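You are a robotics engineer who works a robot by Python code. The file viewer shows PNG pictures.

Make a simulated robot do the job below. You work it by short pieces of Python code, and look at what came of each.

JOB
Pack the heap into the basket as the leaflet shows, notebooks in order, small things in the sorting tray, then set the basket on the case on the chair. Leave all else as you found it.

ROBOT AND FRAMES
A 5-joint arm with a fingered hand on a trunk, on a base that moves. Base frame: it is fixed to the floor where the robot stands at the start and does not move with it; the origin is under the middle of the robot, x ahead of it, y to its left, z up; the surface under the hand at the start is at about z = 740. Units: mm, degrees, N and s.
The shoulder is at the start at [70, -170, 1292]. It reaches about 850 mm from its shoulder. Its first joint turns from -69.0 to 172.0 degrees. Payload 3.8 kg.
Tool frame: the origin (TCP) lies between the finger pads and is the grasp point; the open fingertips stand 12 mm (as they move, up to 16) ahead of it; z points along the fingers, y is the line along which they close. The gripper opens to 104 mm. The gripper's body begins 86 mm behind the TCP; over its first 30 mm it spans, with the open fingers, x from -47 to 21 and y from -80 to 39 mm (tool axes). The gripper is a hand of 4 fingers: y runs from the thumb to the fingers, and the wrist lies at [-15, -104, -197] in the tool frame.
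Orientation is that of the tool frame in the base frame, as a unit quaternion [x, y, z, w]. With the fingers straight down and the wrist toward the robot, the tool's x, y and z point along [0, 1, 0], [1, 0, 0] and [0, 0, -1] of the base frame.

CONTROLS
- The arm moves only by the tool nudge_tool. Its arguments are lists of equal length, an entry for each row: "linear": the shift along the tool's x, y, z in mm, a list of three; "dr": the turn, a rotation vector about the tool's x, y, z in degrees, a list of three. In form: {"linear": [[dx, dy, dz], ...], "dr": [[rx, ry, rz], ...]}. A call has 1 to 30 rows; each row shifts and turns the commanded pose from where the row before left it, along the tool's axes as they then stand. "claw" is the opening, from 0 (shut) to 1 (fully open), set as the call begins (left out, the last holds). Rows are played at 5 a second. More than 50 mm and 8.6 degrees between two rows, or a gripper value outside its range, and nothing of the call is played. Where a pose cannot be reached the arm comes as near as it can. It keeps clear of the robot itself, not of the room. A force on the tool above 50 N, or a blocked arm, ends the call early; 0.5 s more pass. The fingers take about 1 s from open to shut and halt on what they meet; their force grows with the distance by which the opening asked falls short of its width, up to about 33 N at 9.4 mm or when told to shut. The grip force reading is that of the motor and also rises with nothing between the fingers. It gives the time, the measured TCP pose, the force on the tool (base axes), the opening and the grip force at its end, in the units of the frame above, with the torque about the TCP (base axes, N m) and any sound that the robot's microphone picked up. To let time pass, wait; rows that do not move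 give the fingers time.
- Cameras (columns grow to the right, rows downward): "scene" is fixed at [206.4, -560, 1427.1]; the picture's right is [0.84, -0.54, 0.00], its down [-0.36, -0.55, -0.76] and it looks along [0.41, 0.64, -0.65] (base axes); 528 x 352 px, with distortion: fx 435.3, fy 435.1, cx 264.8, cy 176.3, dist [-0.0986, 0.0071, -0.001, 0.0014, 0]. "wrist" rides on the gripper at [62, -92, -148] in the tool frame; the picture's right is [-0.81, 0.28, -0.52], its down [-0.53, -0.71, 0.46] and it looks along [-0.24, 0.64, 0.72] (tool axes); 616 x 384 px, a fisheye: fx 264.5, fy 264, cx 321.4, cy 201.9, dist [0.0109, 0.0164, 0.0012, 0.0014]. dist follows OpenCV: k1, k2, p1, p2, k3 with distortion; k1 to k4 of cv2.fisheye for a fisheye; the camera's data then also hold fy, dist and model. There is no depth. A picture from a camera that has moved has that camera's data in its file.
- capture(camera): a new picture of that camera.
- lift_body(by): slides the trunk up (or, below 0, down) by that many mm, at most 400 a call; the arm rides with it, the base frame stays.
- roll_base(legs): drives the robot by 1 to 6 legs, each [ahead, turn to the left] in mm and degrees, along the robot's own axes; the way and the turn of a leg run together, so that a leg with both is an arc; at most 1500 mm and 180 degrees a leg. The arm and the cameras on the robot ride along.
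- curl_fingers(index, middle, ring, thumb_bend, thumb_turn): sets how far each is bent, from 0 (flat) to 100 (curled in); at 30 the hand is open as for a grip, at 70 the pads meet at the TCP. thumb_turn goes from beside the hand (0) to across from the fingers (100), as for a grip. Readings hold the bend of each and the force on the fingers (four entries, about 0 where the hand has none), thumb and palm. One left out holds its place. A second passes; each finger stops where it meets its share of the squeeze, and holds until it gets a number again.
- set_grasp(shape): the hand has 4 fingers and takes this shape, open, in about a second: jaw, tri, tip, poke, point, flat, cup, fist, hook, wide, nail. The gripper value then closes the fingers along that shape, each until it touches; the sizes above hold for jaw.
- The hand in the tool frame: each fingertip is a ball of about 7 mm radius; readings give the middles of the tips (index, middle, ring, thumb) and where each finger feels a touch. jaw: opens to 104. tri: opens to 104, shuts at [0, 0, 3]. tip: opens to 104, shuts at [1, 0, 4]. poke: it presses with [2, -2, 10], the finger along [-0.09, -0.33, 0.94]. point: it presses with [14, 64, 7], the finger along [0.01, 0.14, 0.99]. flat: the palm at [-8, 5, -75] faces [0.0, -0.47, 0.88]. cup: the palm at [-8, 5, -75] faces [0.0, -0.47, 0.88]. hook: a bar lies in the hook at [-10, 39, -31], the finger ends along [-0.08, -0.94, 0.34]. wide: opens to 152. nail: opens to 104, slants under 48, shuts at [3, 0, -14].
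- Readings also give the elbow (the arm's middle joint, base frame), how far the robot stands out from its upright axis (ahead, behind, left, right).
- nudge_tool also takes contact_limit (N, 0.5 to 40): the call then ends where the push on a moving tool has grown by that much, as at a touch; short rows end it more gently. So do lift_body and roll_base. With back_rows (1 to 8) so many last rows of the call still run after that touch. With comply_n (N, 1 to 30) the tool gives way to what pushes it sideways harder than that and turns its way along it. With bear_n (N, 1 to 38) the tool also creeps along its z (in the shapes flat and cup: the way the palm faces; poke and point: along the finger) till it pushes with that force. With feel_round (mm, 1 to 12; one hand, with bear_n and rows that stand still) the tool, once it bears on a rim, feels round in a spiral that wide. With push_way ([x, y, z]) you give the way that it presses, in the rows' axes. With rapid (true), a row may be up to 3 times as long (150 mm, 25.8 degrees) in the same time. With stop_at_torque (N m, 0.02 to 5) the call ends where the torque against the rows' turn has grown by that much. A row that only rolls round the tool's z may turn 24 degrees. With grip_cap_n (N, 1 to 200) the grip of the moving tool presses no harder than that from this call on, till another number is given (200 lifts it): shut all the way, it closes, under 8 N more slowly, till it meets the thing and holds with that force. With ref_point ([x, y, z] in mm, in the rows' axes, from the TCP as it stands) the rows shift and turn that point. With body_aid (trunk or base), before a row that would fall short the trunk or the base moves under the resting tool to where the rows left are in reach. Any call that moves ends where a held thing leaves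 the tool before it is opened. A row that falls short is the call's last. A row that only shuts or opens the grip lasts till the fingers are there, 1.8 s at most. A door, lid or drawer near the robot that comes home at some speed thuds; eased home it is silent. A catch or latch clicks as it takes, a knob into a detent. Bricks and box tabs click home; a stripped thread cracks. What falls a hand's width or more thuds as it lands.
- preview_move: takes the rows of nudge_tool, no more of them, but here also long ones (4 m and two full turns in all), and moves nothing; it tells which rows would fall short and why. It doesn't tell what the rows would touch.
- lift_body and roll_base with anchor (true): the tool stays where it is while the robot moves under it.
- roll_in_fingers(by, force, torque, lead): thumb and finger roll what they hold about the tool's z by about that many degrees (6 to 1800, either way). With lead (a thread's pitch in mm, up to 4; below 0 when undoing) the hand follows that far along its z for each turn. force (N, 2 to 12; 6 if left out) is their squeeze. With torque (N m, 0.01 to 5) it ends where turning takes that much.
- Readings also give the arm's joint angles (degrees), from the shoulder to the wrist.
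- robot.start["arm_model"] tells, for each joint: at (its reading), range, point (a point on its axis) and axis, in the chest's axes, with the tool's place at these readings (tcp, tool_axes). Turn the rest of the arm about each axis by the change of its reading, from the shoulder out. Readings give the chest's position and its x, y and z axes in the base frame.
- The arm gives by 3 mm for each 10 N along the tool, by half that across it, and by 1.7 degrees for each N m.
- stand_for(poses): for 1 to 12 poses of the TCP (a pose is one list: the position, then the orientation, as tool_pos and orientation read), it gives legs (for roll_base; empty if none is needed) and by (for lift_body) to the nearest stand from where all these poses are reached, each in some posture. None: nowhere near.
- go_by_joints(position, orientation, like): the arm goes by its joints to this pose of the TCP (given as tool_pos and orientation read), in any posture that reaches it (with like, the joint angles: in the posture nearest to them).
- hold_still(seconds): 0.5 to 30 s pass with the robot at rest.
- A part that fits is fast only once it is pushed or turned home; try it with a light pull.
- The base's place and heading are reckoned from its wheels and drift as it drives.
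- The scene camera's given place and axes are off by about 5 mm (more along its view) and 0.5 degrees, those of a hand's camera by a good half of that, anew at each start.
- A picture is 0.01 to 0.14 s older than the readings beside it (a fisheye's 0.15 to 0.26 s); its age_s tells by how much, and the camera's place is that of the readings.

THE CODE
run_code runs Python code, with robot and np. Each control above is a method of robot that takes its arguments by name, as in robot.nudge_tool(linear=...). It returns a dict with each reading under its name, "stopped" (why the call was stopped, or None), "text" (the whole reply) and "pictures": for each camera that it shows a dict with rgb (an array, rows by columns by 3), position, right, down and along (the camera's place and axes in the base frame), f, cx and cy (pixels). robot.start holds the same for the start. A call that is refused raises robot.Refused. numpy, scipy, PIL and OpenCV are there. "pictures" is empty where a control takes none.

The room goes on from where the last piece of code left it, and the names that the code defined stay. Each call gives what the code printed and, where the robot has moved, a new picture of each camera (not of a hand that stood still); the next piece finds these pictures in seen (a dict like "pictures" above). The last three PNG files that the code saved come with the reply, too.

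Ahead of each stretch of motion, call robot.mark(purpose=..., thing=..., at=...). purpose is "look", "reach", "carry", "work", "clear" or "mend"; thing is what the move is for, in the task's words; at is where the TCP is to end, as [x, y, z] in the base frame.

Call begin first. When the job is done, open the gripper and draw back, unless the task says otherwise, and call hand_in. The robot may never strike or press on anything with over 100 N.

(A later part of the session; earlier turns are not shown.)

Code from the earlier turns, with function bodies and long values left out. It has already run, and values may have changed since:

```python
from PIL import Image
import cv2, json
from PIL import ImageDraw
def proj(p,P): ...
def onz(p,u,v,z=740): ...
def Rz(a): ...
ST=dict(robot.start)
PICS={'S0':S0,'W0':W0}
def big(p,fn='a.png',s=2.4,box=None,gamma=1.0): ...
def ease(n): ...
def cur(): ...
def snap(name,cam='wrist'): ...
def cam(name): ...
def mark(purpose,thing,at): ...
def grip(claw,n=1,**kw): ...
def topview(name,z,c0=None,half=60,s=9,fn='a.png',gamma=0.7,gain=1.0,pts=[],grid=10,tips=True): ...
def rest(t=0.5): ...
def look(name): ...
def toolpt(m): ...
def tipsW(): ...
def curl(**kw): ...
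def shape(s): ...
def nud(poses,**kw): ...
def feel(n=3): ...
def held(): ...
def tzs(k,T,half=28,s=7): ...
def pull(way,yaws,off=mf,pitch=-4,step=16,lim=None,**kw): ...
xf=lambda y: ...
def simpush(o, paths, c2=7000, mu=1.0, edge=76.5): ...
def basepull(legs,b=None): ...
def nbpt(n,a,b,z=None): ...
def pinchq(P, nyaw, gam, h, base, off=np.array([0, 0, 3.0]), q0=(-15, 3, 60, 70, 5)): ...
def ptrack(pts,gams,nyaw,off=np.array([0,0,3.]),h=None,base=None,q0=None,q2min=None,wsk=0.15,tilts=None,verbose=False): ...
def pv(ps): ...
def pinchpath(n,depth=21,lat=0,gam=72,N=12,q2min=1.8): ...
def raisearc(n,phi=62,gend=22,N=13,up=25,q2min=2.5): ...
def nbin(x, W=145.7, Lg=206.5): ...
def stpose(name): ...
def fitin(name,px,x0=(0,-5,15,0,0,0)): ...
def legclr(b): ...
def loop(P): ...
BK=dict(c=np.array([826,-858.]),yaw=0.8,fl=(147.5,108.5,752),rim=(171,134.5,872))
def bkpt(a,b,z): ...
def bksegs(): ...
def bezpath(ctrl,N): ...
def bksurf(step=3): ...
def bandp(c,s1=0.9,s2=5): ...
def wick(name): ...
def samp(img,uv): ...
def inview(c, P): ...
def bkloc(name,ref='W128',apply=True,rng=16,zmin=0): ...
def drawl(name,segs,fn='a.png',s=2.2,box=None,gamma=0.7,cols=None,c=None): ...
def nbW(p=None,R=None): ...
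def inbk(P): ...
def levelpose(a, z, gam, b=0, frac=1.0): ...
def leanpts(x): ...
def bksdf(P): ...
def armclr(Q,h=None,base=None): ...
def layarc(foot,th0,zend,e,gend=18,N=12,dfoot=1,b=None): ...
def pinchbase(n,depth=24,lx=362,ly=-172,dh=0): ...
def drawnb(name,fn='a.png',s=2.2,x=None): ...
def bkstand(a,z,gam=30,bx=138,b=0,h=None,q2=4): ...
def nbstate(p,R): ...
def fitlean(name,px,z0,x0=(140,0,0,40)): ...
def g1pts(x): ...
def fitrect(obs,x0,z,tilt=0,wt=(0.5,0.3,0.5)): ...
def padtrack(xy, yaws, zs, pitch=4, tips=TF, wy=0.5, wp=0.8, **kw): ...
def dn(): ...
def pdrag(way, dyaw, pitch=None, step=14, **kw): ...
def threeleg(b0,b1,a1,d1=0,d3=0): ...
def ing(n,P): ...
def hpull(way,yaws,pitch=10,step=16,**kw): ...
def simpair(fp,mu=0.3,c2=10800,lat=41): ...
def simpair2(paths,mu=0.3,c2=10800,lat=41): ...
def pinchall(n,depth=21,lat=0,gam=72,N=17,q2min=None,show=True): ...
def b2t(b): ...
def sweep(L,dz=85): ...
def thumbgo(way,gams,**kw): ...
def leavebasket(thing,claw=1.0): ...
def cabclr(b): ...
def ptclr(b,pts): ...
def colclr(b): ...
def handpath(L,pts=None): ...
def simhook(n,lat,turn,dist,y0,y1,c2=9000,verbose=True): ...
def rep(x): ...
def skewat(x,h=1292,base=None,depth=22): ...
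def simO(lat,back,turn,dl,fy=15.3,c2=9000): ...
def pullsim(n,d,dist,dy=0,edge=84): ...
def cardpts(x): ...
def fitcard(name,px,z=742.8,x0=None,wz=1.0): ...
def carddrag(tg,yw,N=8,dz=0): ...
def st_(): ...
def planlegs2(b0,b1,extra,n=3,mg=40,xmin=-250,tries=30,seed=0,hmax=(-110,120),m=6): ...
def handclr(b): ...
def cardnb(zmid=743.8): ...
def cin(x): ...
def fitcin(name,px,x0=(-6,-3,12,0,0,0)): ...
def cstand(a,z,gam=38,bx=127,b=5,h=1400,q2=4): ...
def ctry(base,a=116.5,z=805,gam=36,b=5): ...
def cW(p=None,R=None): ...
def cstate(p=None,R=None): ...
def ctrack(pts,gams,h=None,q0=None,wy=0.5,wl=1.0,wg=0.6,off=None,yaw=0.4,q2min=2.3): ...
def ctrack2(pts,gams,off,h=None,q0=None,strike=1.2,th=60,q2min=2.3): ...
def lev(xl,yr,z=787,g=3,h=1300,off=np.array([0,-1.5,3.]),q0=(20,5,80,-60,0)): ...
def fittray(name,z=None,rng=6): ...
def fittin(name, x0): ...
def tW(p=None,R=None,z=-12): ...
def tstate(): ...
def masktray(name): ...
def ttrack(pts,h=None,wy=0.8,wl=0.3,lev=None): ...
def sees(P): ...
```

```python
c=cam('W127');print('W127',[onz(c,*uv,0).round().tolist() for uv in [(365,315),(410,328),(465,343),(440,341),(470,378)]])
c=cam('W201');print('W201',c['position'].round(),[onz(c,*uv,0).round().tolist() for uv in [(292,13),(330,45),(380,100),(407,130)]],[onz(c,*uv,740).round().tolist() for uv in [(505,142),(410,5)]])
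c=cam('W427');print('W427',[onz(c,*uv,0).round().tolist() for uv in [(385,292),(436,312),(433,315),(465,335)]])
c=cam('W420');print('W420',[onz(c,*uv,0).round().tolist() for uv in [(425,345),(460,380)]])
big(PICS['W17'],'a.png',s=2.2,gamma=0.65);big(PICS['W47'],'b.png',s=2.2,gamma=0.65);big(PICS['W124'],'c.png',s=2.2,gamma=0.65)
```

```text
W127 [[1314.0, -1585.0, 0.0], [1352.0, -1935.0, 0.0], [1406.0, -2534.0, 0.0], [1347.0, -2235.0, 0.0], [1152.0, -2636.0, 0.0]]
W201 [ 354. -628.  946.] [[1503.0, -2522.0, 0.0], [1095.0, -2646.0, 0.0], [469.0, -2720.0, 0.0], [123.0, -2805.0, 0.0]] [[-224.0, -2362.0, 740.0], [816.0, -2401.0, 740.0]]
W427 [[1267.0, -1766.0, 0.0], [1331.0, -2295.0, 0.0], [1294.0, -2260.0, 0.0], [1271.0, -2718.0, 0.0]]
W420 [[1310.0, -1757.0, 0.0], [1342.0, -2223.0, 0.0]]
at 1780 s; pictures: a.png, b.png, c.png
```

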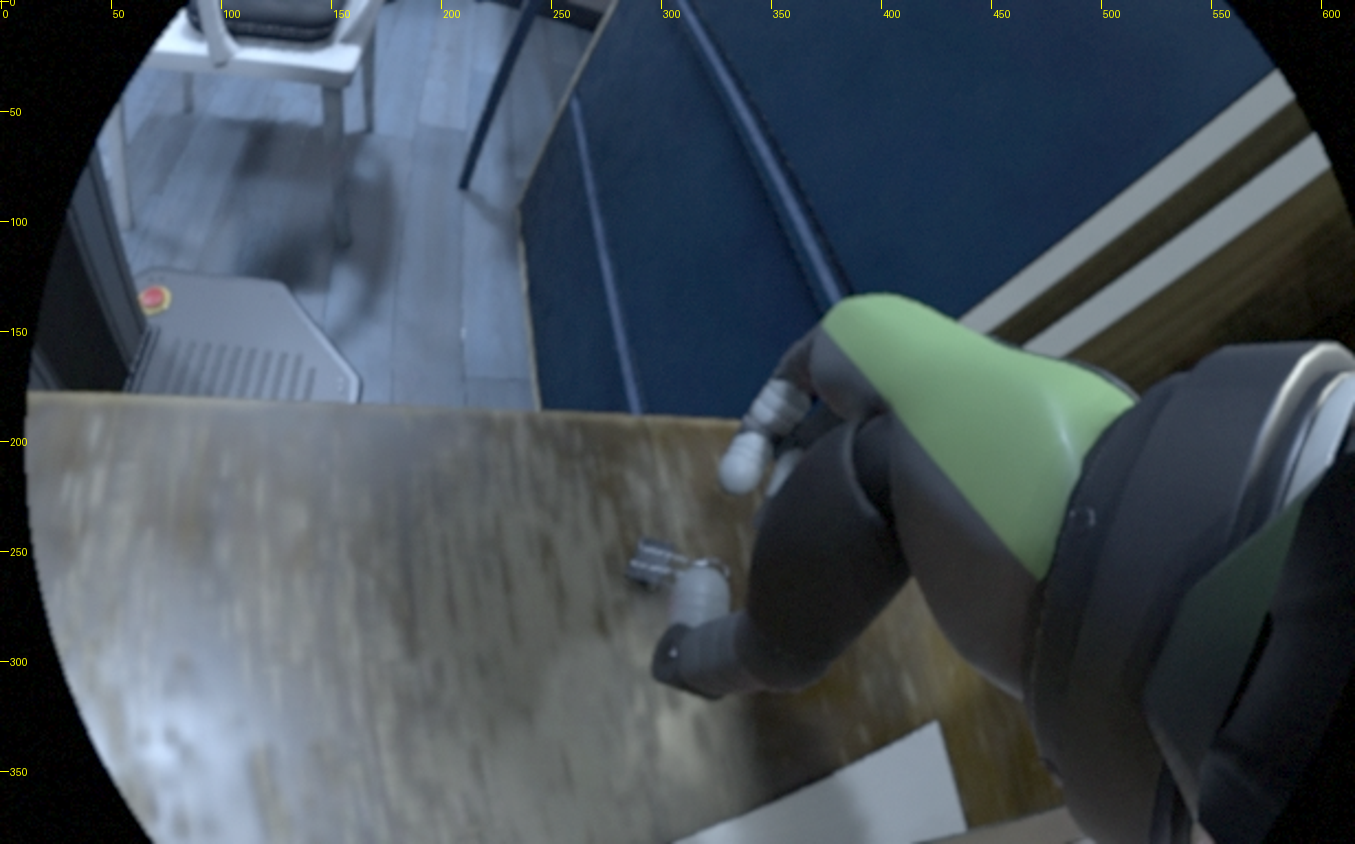

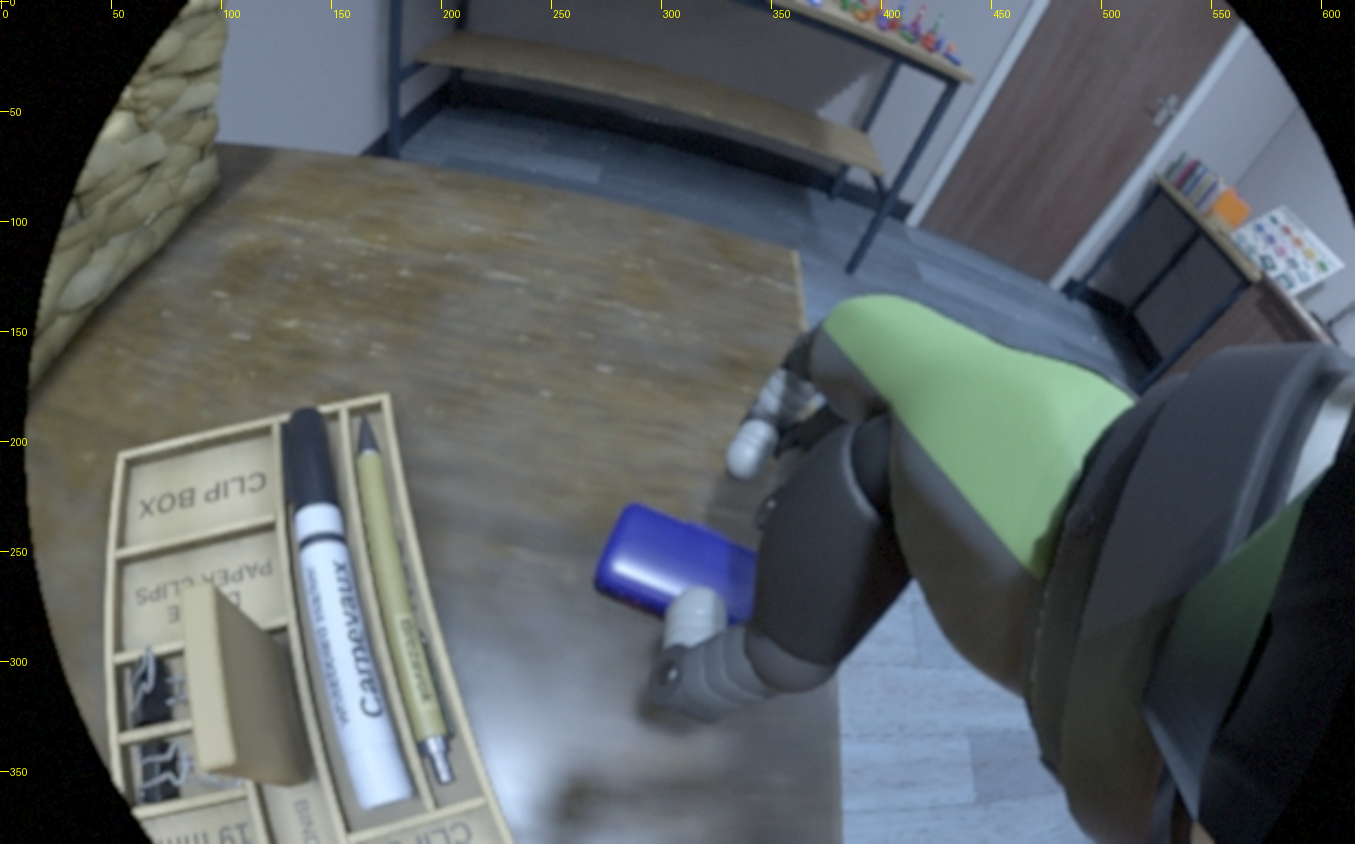

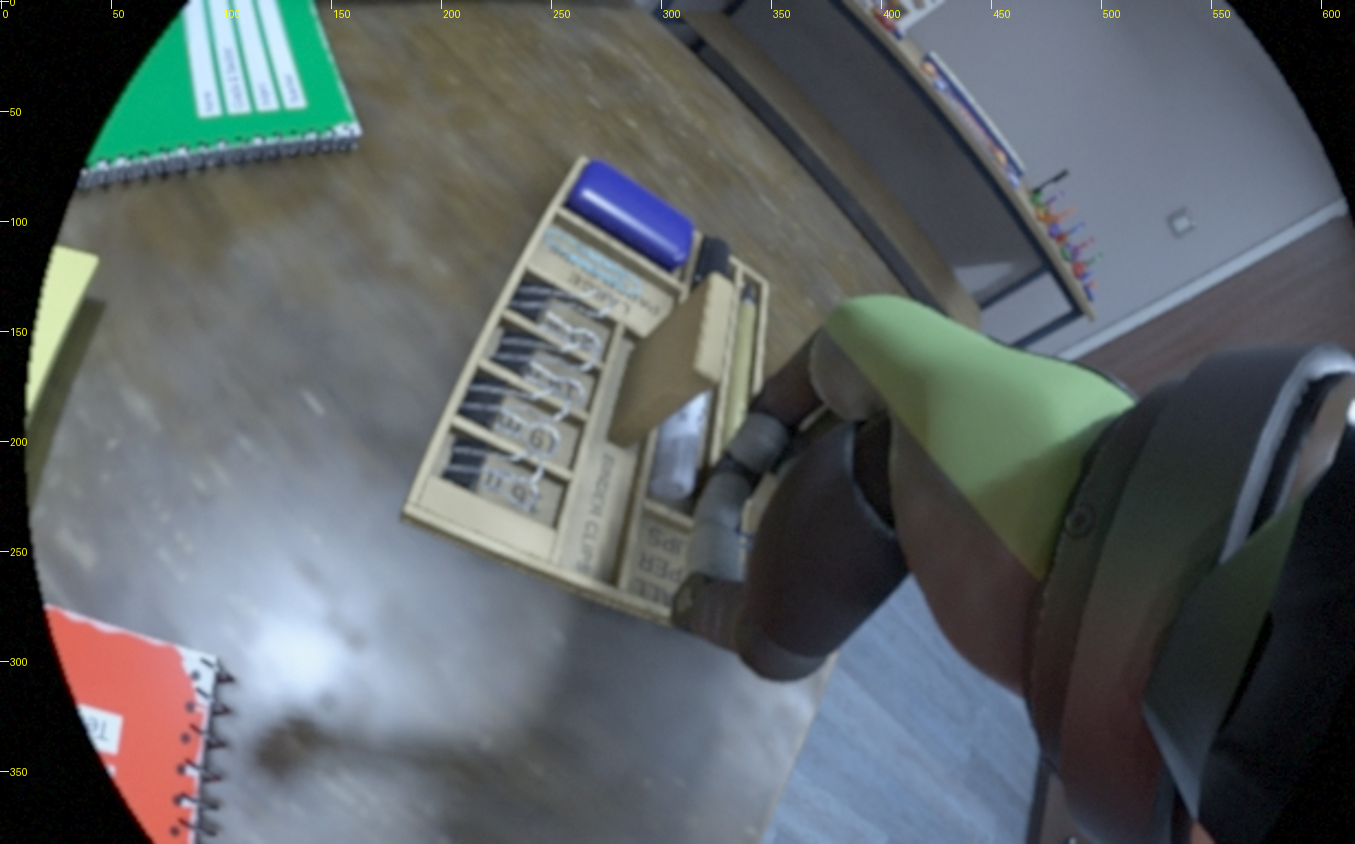

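```python
seen_=set()
for n,p in PICS.items():
    s_=p.get('st')
    if not s_ or 'bend' not in s_ or max(s_['finger forces'])>0.5: continue
    k=(s_['shape'],)+tuple(int(round(b/6)) for b in s_['bend'])
    if k in seen_ or s_['shape'] in ('nail','tip'): continue
    seen_.add(k);print(n,s_['shape'],[int(b) for b in s_['bend']],np.round(s_['fingertips']).astype(int).tolist())
```

```text
W0 jaw [30, 30, 30, 30, 97] [[6, 59, 3], [-11, 60, 4], [-28, 59, 0], [0, -58, 2]]
W5 jaw [48, 48, 48, 49, 100] [[5, 34, 4], [-11, 36, 4], [-28, 37, 0], [-1, -36, 3]]
W6 jaw [54, 53, 53, 54, 100] [[6, 28, 3], [-11, 30, 4], [-27, 30, 0], [0, -30, 4]]
W10 jaw [59, 60, 60, 60, 100] [[6, 20, 4], [-11, 21, 4], [-27, 20, 0], [0, -22, 3]]
W25 tri [56, 56, 95, 56, 100] [[8, 25, 4], [-10, 25, 4], [-25, -7, -55], [0, -26, 3]]
W31 tri [59, 58, 95, 59, 100] [[10, 22, 4], [-9, 23, 5], [-25, -7, -56], [0, -23, 4]]
W87 point [29, 100, 100, 99, 87] [[14, 62, 0], [-10, -7, -58], [-26, -10, -63], [19, 31, -27]]
W129 wide [14, 16, 13, 0, 100] [[6, 83, -15], [-11, 83, -14], [-28, 84, -17], [0, -83, -15]]
W137 wide [28, 27, 26, 14, 97] [[5, 64, 0], [-11, 65, 1], [-29, 65, -2], [-1, -66, -2]]
W166 point [29, 100, 100, 100, 87] [[14, 63, 0], [-9, -8, -57], [-25, -10, -64], [17, 31, -26]]
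W219 fingers [58, 93, 95, 9, 97] [[7, 19, 8], [-9, -4, -47], [-25, -7, -55], [-1, -75, -5]]
W220 fingers [67, 93, 95, 8, 98] [[7, 11, 4], [-9, -4, -47], [-25, -7, -55], [-1, -75, -5]]
W224 fingers [61, 93, 95, 51, 95] [[4, 17, 4], [-9, -4, -47], [-25, -7, -55], [10, -34, 4]]
W225 fingers [61, 93, 95, 64, 100] [[4, 17, 4], [-9, -4, -47], [-25, -7, -55], [4, -16, 3]]
W227 fingers [59, 93, 95, 74, 100] [[7, 20, 6], [-9, -4, -47], [-25, -7, -55], [4, -3, 0]]
W279 tri [30, 30, 95, 34, 97] [[9, 60, 3], [-8, 59, 3], [-25, -7, -55], [-1, -59, 2]]
W287 fingers [28, 25, 100, 59, 100] [[13, 62, 1], [2, 67, 5], [-25, -4, -66], [-1, -16, 1]]
W288 fingers [19, 18, 100, 55, 97] [[14, 74, -5], [4, 79, -1], [-25, -4, -66], [5, -22, 2]]
W289 tri [42, 43, 95, 43, 99] [[9, 43, 4], [-10, 42, 2], [-25, -6, -56], [0, -43, 4]]
W307 flat [0, 0, 0, 32, 1] [[11, 96, -25], [-10, 106, -20], [-32, 98, -24], [41, 56, -46]]
W308 flat [0, 0, 0, 71, 0] [[11, 96, -25], [-10, 106, -20], [-32, 98, -24], [40, 56, -47]]
W314 fingers [11, 6, 11, 74, 6] [[10, 84, -12], [-10, 98, -12], [-31, 85, -12], [39, 56, -47]]
W318 fingers [31, 30, 30, 34, 23] [[6, 57, 3], [-12, 59, 4], [-28, 60, 0], [40, 56, -47]]
W323 fingers [34, 30, 30, 34, 23] [[6, 54, 4], [-11, 59, 3], [-28, 60, 0], [40, 56, -47]]
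W328 tri [31, 30, 95, 32, 97] [[8, 58, 3], [-9, 60, 4], [-24, -7, -55], [1, -59, 2]]
W343 tri [34, 30, 95, 34, 97] [[7, 54, 4], [-9, 59, 5], [-25, -7, -56], [0, -59, 2]]
W385 tri [43, 43, 95, 39, 99] [[9, 43, 4], [-9, 42, 4], [-24, -7, -55], [0, -47, 1]]
W418 tri [50, 51, 95, 50, 100] [[9, 32, 3], [-8, 32, 4], [-25, -6, -56], [0, -34, 3]]
W421 tri [57, 56, 95, 57, 100] [[9, 24, 4], [-9, 25, 4], [-25, -6, -55], [-1, -26, 3]]
at 1780 s; pictures: none, as the robot has not moved
```

```python
def wallview(name,side,fn,off=0,s=5,gamma=0.7):
    c=cam(name);b=np.arange(110,-110,-1/s);z=np.arange(890,760,-1/s);B,Z=np.meshgrid(b,z);A=side*(147.5+(Z-752)/120*15.5+off)
    P=np.stack([A,B,Z],-1)@Rz(BK['yaw']).T+np.r_[BK['c'],0];uv=proj(c,P).astype(np.float32);o=cv2.remap(c['rgb'],uv[...,0],uv[...,1],cv2.INTER_CUBIC)
    im=Image.fromarray((255*(o/255.)**gamma).astype(np.uint8));d=ImageDraw.Draw(im,'RGBA')
    for v in range(-100,101,20): d.line([((110-v)*s,0),((110-v)*s,im.height)],fill=(0,255,255,70));d.text(((110-v)*s+2,2),str(v),fill='yellow')
    for v in range(770,890,10): d.line([(0,(890-v)*s),(im.width,(890-v)*s)],fill=(0,255,255,70));d.text((2,(890-v)*s),str(v),fill='yellow')
    im.save(fn)
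wallview('W418',1,'a.png',off=3);wallview('W414',-1,'b.png',off=10);wallview('W432',1,'c.png',off=3)
print(cam('W418')['position'].round(),cam('W414')['position'].round(),cam('W432')['position'].round())
```

```text
[ 713. -779.  918.] [ 404. -786. 1036.] [ 637. -790.  947.]
at 1780 s; pictures: a.png, b.png, c.png
```

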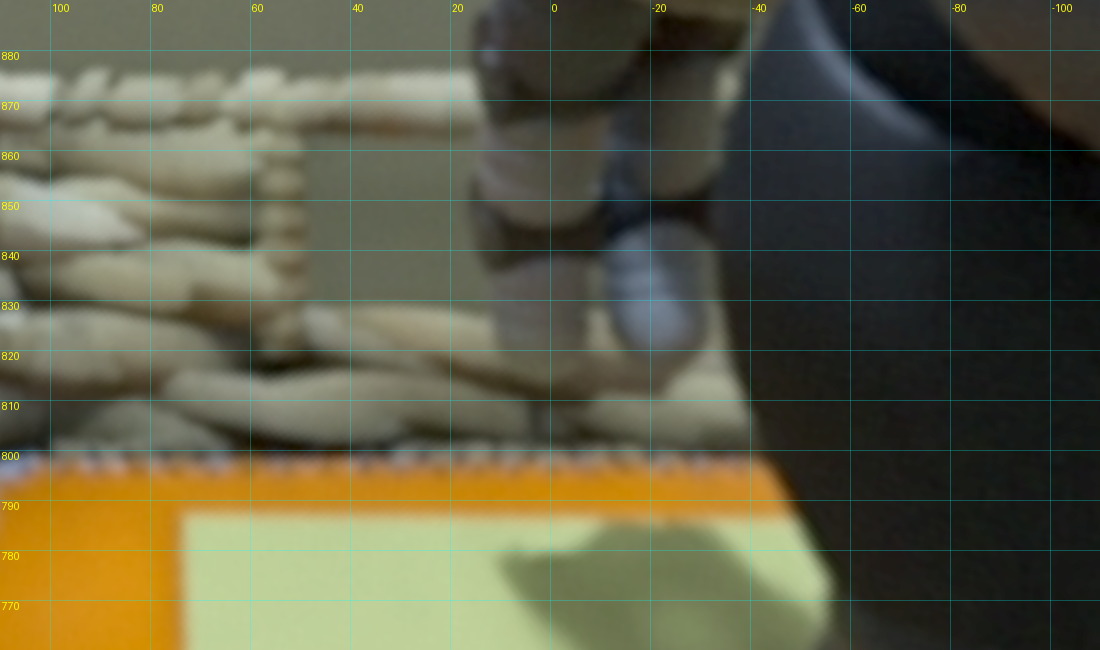

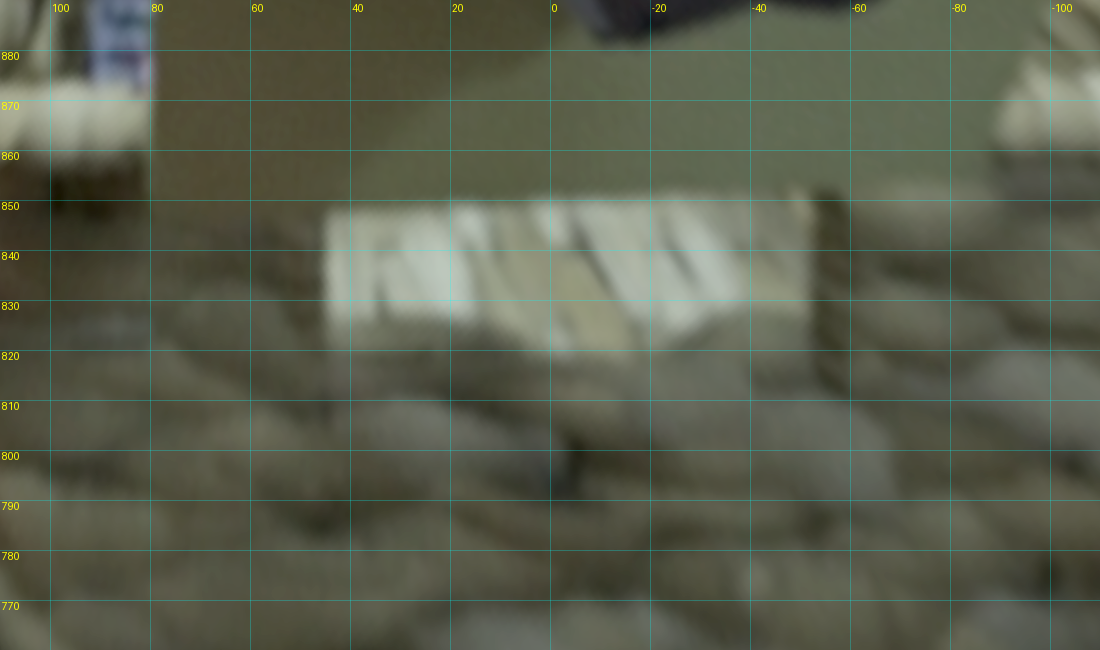

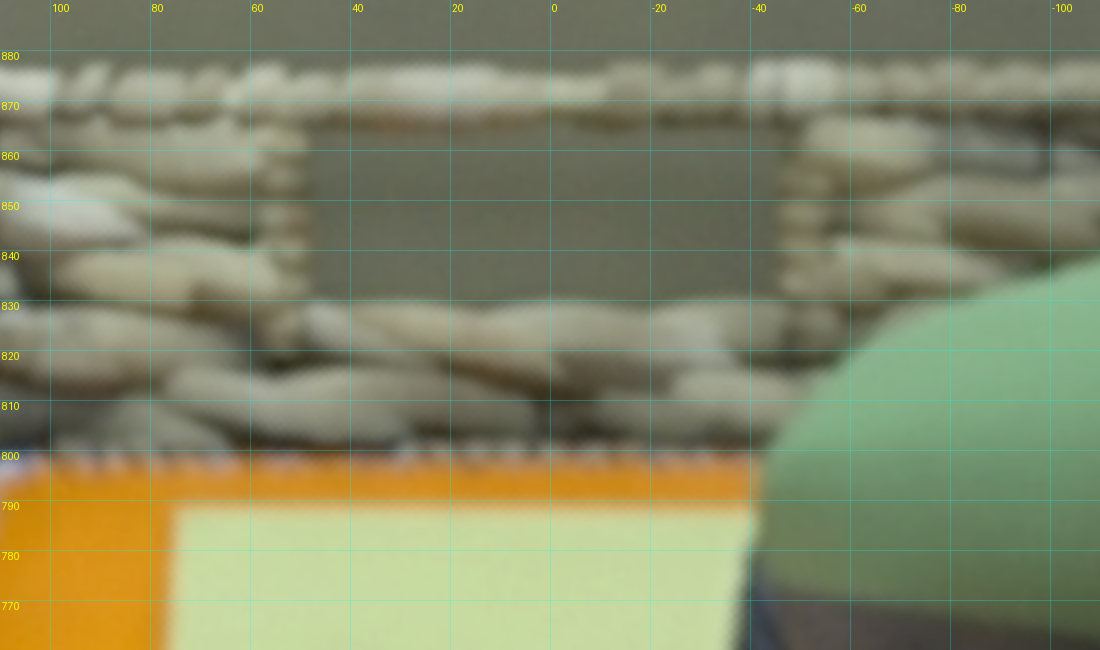

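```python
P0=toolpt([0,0,3]);t=np.array(ease(6))
pts=[P0+np.array([-14*s**3,0,100*s]) for s in t]
ps,Q=ptrack(pts,4+4*t**2,0.8,wsk=0.15);print(Q[-1].round(1),armclr(Q))
mark('clear','sorting tray',ps[-1][0]);assert pv(ps);nud(ps)
mark('reach','basket',bkpt(-147,6,845));shape('jaw');look('W433')
E=bkloc('W433',zmin=790,rng=8,apply=False)
big(PICS['W433'],'a.png',s=2.2,gamma=0.7)
topview('W433',767,c0=(790,-858),half=160,s=3.1,fn='b.png',grid=50,tips=False,gamma=0.6)
```

```text
[ 18.7   4.   93.2 -67.    5.2] (array([ 7.,  9., 17., 33., 51., 61.]), array([ 79.,  98., 116., 135., 153., 163.]), array([ 37.,  56.,  74.,  93., 110., 120.]))
6 rows: every row is in reach
t 1781.9 p [ 732.7 -852.   903.9] ypr [-0.3  8.2 -0.2] q [ 18.6   4.   93.4 -66.9   5.3] h 1316.7 base [ 105.4 -711.2    4.6] F [-0.6, 0.0, 0.3] w 31.2 gf 0.1 ff [0.0, 0.0, 0.1, 0.0, 0.0, 0.0] 
t 1782.8 p [ 733.1 -852.3  903.7] ypr [-0.4  8.2 -0.1] q [ 18.7   4.   93.2 -66.9   5.3] h 1316.7 base [ 105.5 -711.3    4.6] F [-0.1, -0.1, -0.9] w 98.1 gf 0.1 ff [0.1, 0.1, 0.0, 0.0, 0.1, 0.1] 
basket seen shifted by [ 0.1  0.2  0.1 -0.5] ncc [   0.7 1631.5] next [np.float32(0.74), np.float32(0.69), np.float32(0.63), np.float32(0.51)]
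at 1783 s; pictures: scene, wrist, a.png, b.png
```

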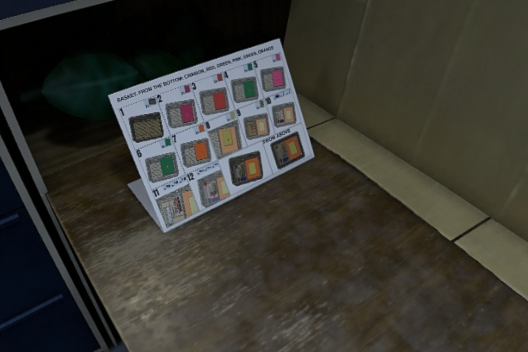

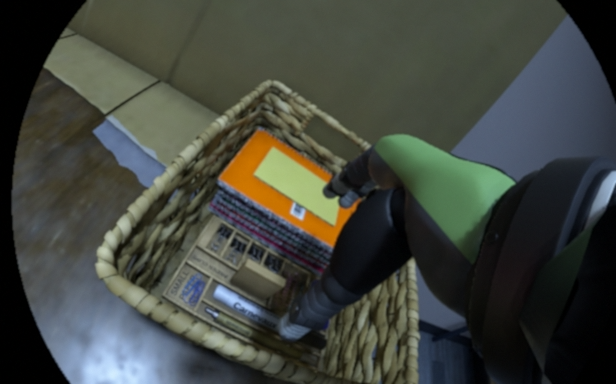

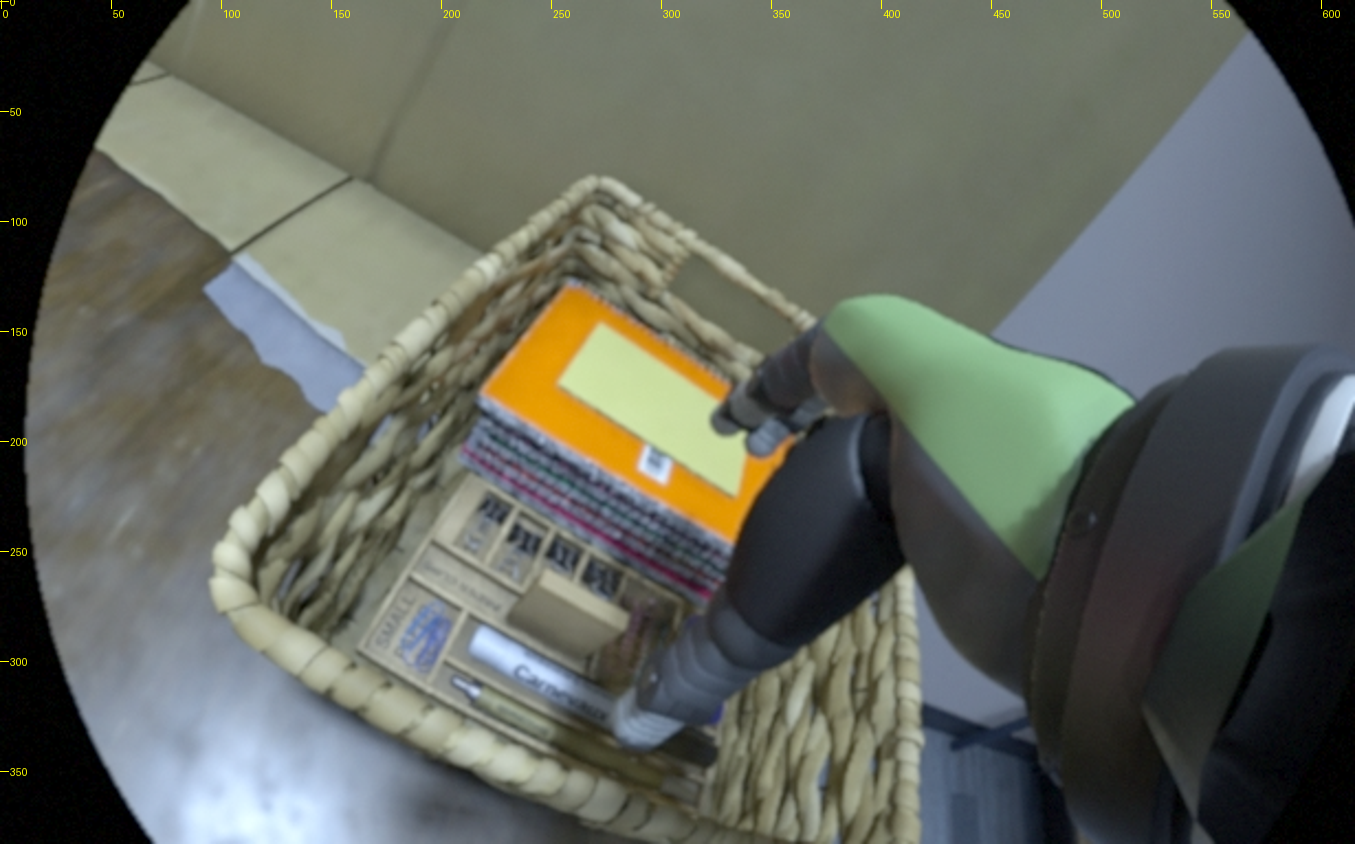

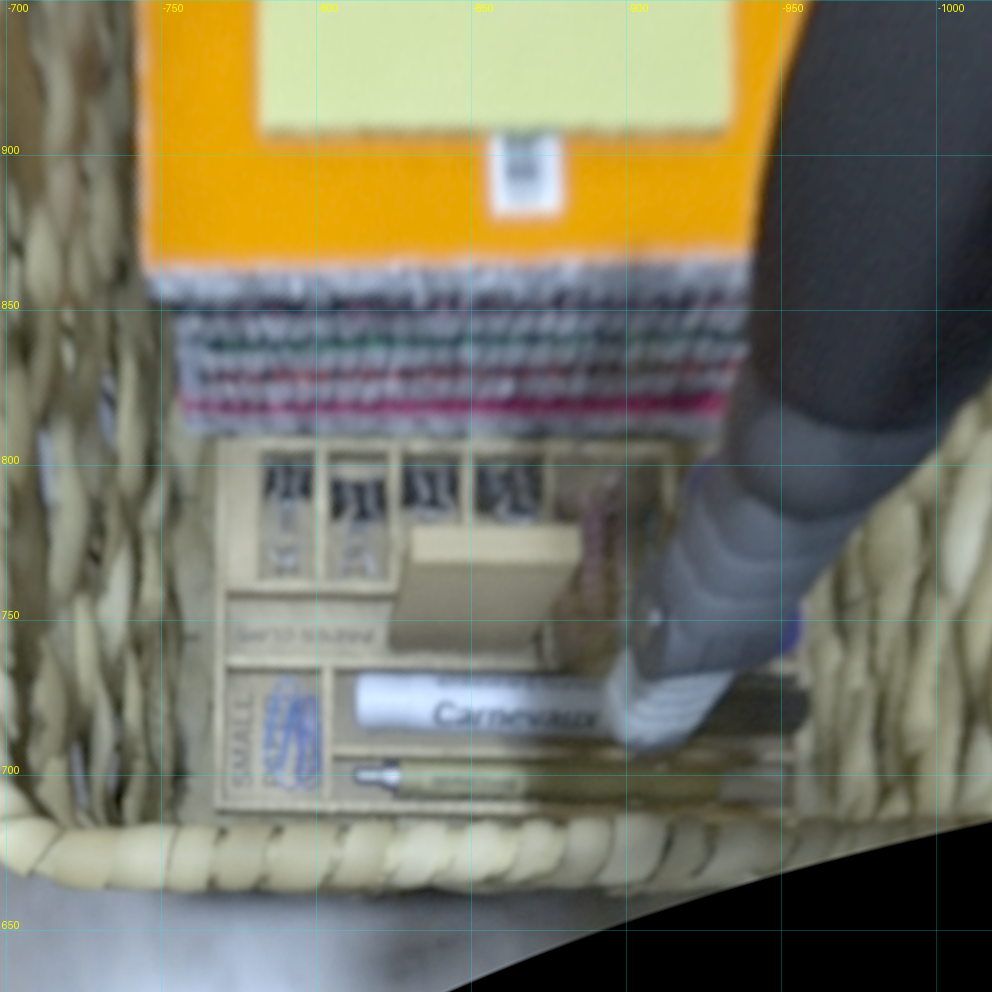

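```python
BAR=np.array([-172,870.5])
def az(P): X=inbk(P);return X[...,[0,2]]
def walld(X):
    # signed distance from the near wall's mid line (outside negative), and from the bar's centre
    a=-(152+(np.clip(X[1],742,870)-752)/120*16);return X[0]-a,np.hypot(*(X-BAR))
tt=np.array([0,-59,2.]);X0=inbk(toolpt(tt));print(X0)
g1=59;B_=np.array([8.8,-34]);c_,s_=np.cos(np.radians(g1)),np.sin(np.radians(g1));TCP1=BAR-[B_[0]*c_+B_[1]*s_,B_[0]*s_-B_[1]*c_];X1=TCP1+[tt[1]*c_+tt[2]*s_,tt[1]*s_-tt[2]*c_];print(TCP1,X1)
pts,s=bezpath([bkpt(*X0),bkpt(-205,6,915),bkpt(-225,6,850),bkpt(X1[0]-22,6,X1[1]+8),bkpt(X1[0]-3,6,X1[1])],13)
ps,Q=ptrack(pts,8+(g1-8)*s,0.8,off=tt,wsk=0.3)
for (p,R),q in zip(ps,Q):
    print(q.round(0),[np.round(az(p+R@m)).astype(int).tolist() for m in (tt,[0,-50,-40],[0,59,3],[0,5,-75])],'tilt',round(np.degrees(np.arcsin(R[2,0])),1),'skew',round(np.degrees(np.arcsin(-R[:,0]@Rz(0.8)[:,0])),1))
```

```text
[-150.8    8.2  893.4]
[-147.4  845.4] [-176.1  793.8]
[ 17.   4.  96. -66.   5.] [[-156, 895], [-154, 938], [-39, 914], [-106, 982]] tilt -0.1 skew -1.1
[ 13.   4. 100. -63.   5.] [[-166, 897], [-167, 940], [-51, 923], [-122, 987]] tilt -0.1 skew -0.7
[  9.   5. 105. -59.   6.] [[-179, 896], [-184, 939], [-67, 931], [-142, 989]] tilt -0.0 skew -0.2
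[  4.   5. 107. -52.   6.] [[-191, 889], [-198, 932], [-81, 933], [-161, 985]] tilt 0.0 skew 0.5
[ -0.   5. 108. -44.   6.] [[-199, 879], [-210, 921], [-93, 931], [-177, 977]] tilt 0.1 skew 1.2
[ -4.   5. 107. -35.   6.] [[-204, 867], [-218, 907], [-102, 927], [-189, 966]] tilt 0.1 skew 2.0
[ -6.   5. 105. -26.   6.] [[-206, 854], [-223, 893], [-109, 922], [-199, 954]] tilt 0.1 skew 2.7
[ -8.   5. 101. -16.   6.] [[-205, 841], [-225, 879], [-115, 916], [-206, 941]] tilt 0.1 skew 3.3
[-9.  5. 96. -6.  5.] [[-203, 828], [-226, 864], [-118, 910], [-211, 927]] tilt 0.0 skew 3.8
[-8.  5. 91.  4.  5.] [[-198, 815], [-224, 850], [-120, 904], [-214, 914]] tilt 0.0 skew 4.2
[-7.  5. 84. 14.  5.] [[-191, 804], [-219, 836], [-121, 898], [-215, 901]] tilt -0.0 skew 4.4
[-5.  5. 78. 21.  5.] [[-184, 797], [-214, 827], [-119, 895], [-214, 892]] tilt -0.0 skew 4.6
[-4.  4. 75. 25.  5.] [[-179, 794], [-210, 823], [-118, 895], [-212, 888]] tilt -0.1 skew 4.6
at 1783 s; pictures: none, as the robot has not moved
```

```python
assert pv(ps);mark('reach','basket',ps[-1][0]);nud(ps);look('W434')
print(ST['finger forces'],ST['mean force'],[inbk(t).round(1) for t in tipsW()])
big(PICS['W434'],'a.png',s=2.2,gamma=0.65);wallview('W434',-1,'b.png',off=8,gamma=0.6)
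```

```text
13 rows: every row is in reach
t 1786.2 p [ 673.9 -851.1  844.9] ypr [ 5.5 59.2  0. ] q [-4.4  4.4 75.1 25.5  4.3] h 1316.7 base [ 105.5 -711.3    4.6] F [-0.6, -1.1, 0.1] w 103.1 gf 0.1 ff [0.0, 0.1, 0.1, 0.1, 0.1, 0.1] 
[0.0, 0.0, 0.0, 0.0, 0.0, 0.0] [-0.04, 0.13, -0.25] [array([-120.3,   17.7,  892.9]), array([-117.7,    0.1,  893.3]), array([-118.3,  -15.9,  896. ]), array([-180.3,    6.2,  793.3])]
at 1787 s; pictures: scene, wrist, a.png, b.png
```

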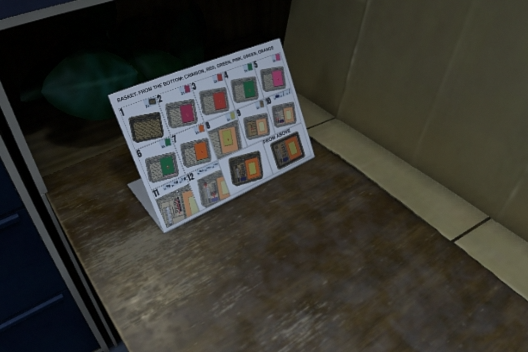

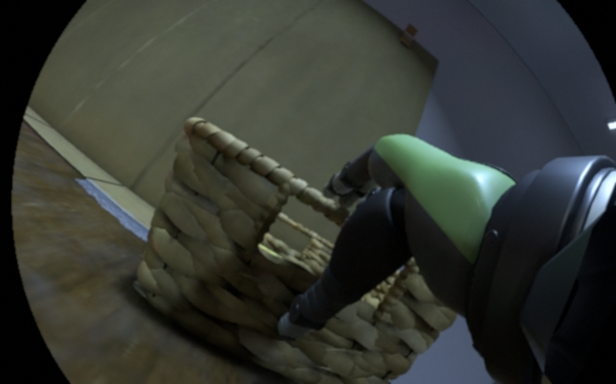

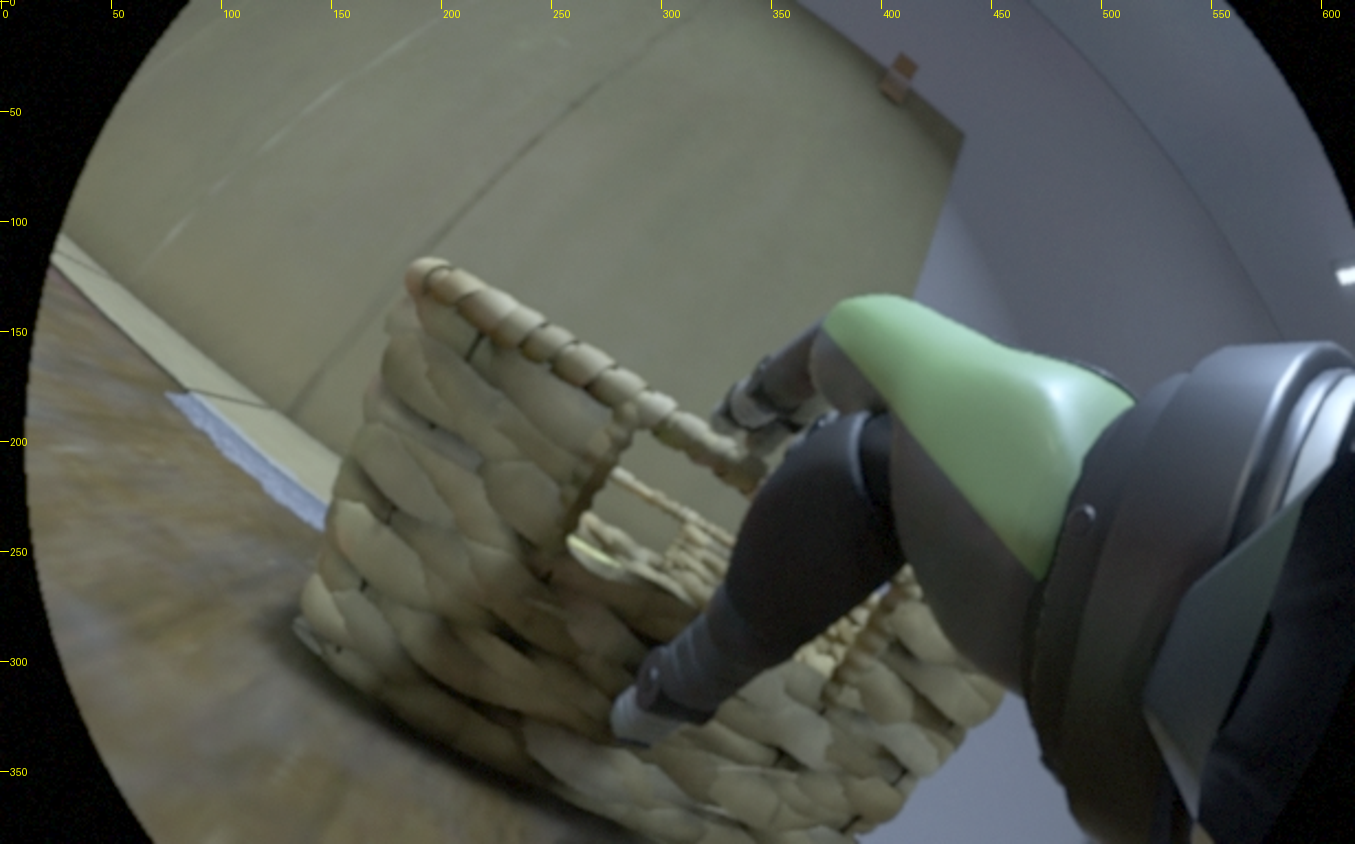

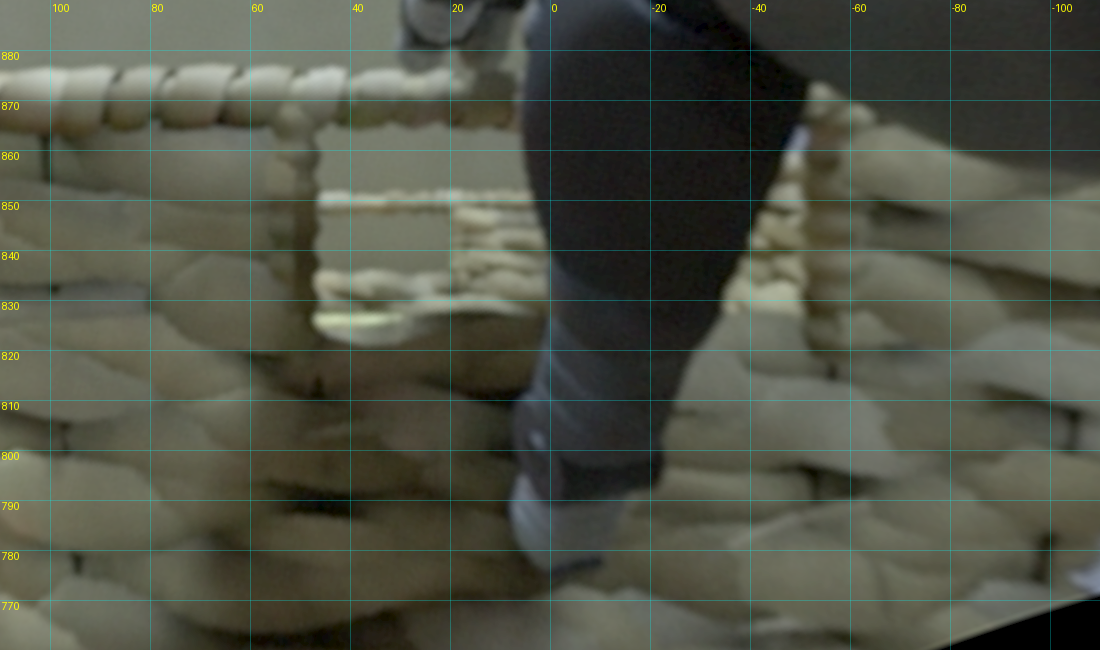

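```python
curl(index=79,middle=79,ring=79);look('W435')
print(ST['finger forces'],ST['mean force'],ST['bend'],[inbk(t).round(1) for t in tipsW()],[l for l in ST['text'].split('\n') if l.startswith('touch')])
big(PICS['W435'],'a.png',s=4.5,box=(200,120,450,350),gamma=0.6)
```

```text
t 1788.0 p [ 673.9 -851.3  844.8] ypr [ 5.4 59.1 -0. ] q [-4.5  4.4 75.2 25.2  4.3] h 1316.7 base [ 105.5 -711.3    4.6] F [0.4, 0.6, 0.8] w 68.3 gf 0.1 ff [0.1, 0.0, 0.1, 0.0, 0.0, 0.1] 
    ['mean force: [-0.27, -0.19, -0.11]']
   tips [[7.4, 22.9, 6.5], [-11.1, 21.0, 1.4], [-28.8, 21.8, 2.3], [-0.4, -58.8, 2.0]] bend [56.0, 61.0, 58.0, 33.0, 97.0]
[0.9, 0.0, 0.0, 0.1, 0.0, 0.1] [0.63, -0.07, -0.11] [72.0, 74.0, 72.0, 33.0, 97.0] [array([-149.1,   16.4,  848.9]), array([-154.9,   -0.8,  852.7]), array([-151.2,  -18.1,  849.4]), array([-180.2,    6.2,  793.4])] ['touch: [[9.6, 16.2, -27.3], -, -, -]']
at 1789 s; pictures: scene, wrist, a.png
```

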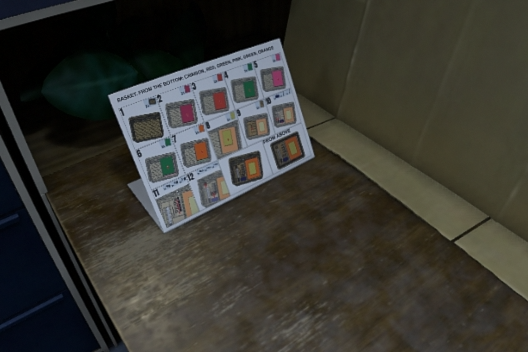

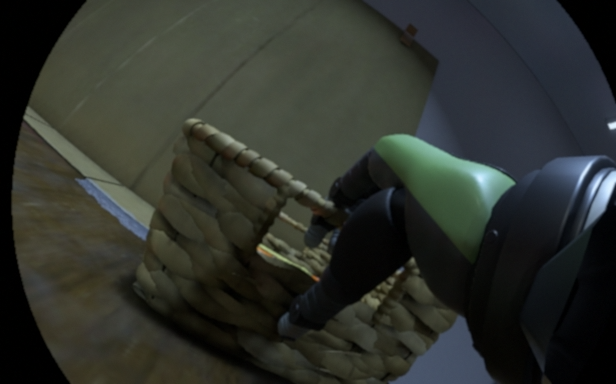

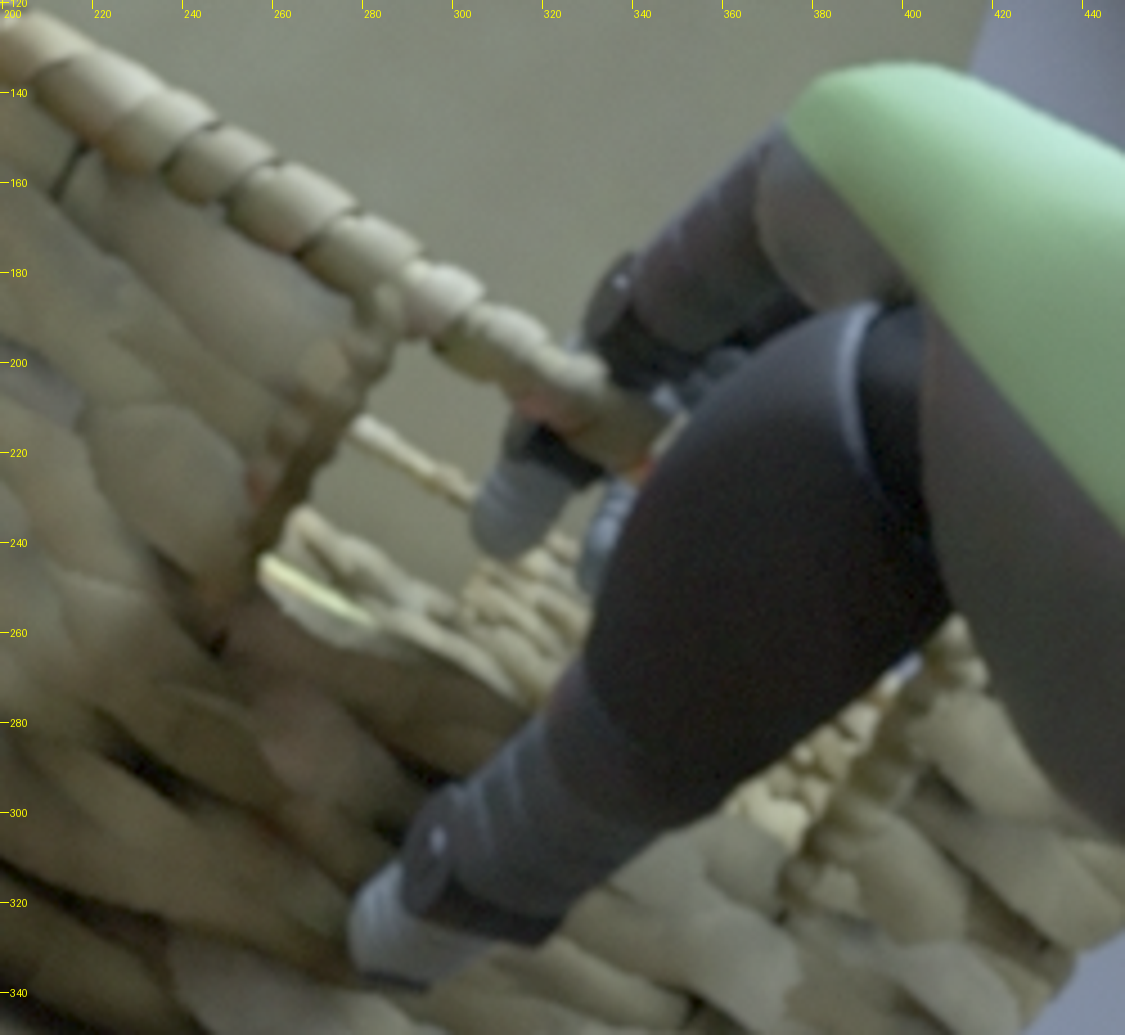

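```python
def hs():
    p,R=cur();print('ff',ST['finger forces'],'F',ST['mean force'],'M',ST['moment'],'bend',ST['bend']);print(' tips',np.round(ST['fingertips'],1).tolist());print(' touch',[l for l in ST['text'].split('\n') if l.startswith('touch')]);print(' bk',[inbk(t).round(1).tolist() for t in tipsW()])
rest(1.0);snap('W436');hs();big(PICS['W436'],'a.png',s=4.5,box=(200,120,450,350),gamma=0.6)
```

```text
ff [5.1, 0.0, 0.1, 0.1, 0.0, 0.0] F [4.09, 0.39, 1.95] M [0.05, 0.15, 0.01] bend [77.0, 79.0, 79.0, 30.0, 98.0]
 tips [[5.2, -9.2, -5.8], [-10.2, -9.0, -14.1], [-25.2, -9.5, -17.7], [-0.4, -58.8, 2.0]]
 touch ['touch: [[7.0, 10.0, -29.8], -, -, -]']
 bk [[-158.6, 13.3, 840.1], [-164.3, -2.6, 844.6], [-166.5, -17.9, 846.0], [-177.0, 6.2, 793.6]]
at 1790 s; pictures: scene, wrist, a.png
```

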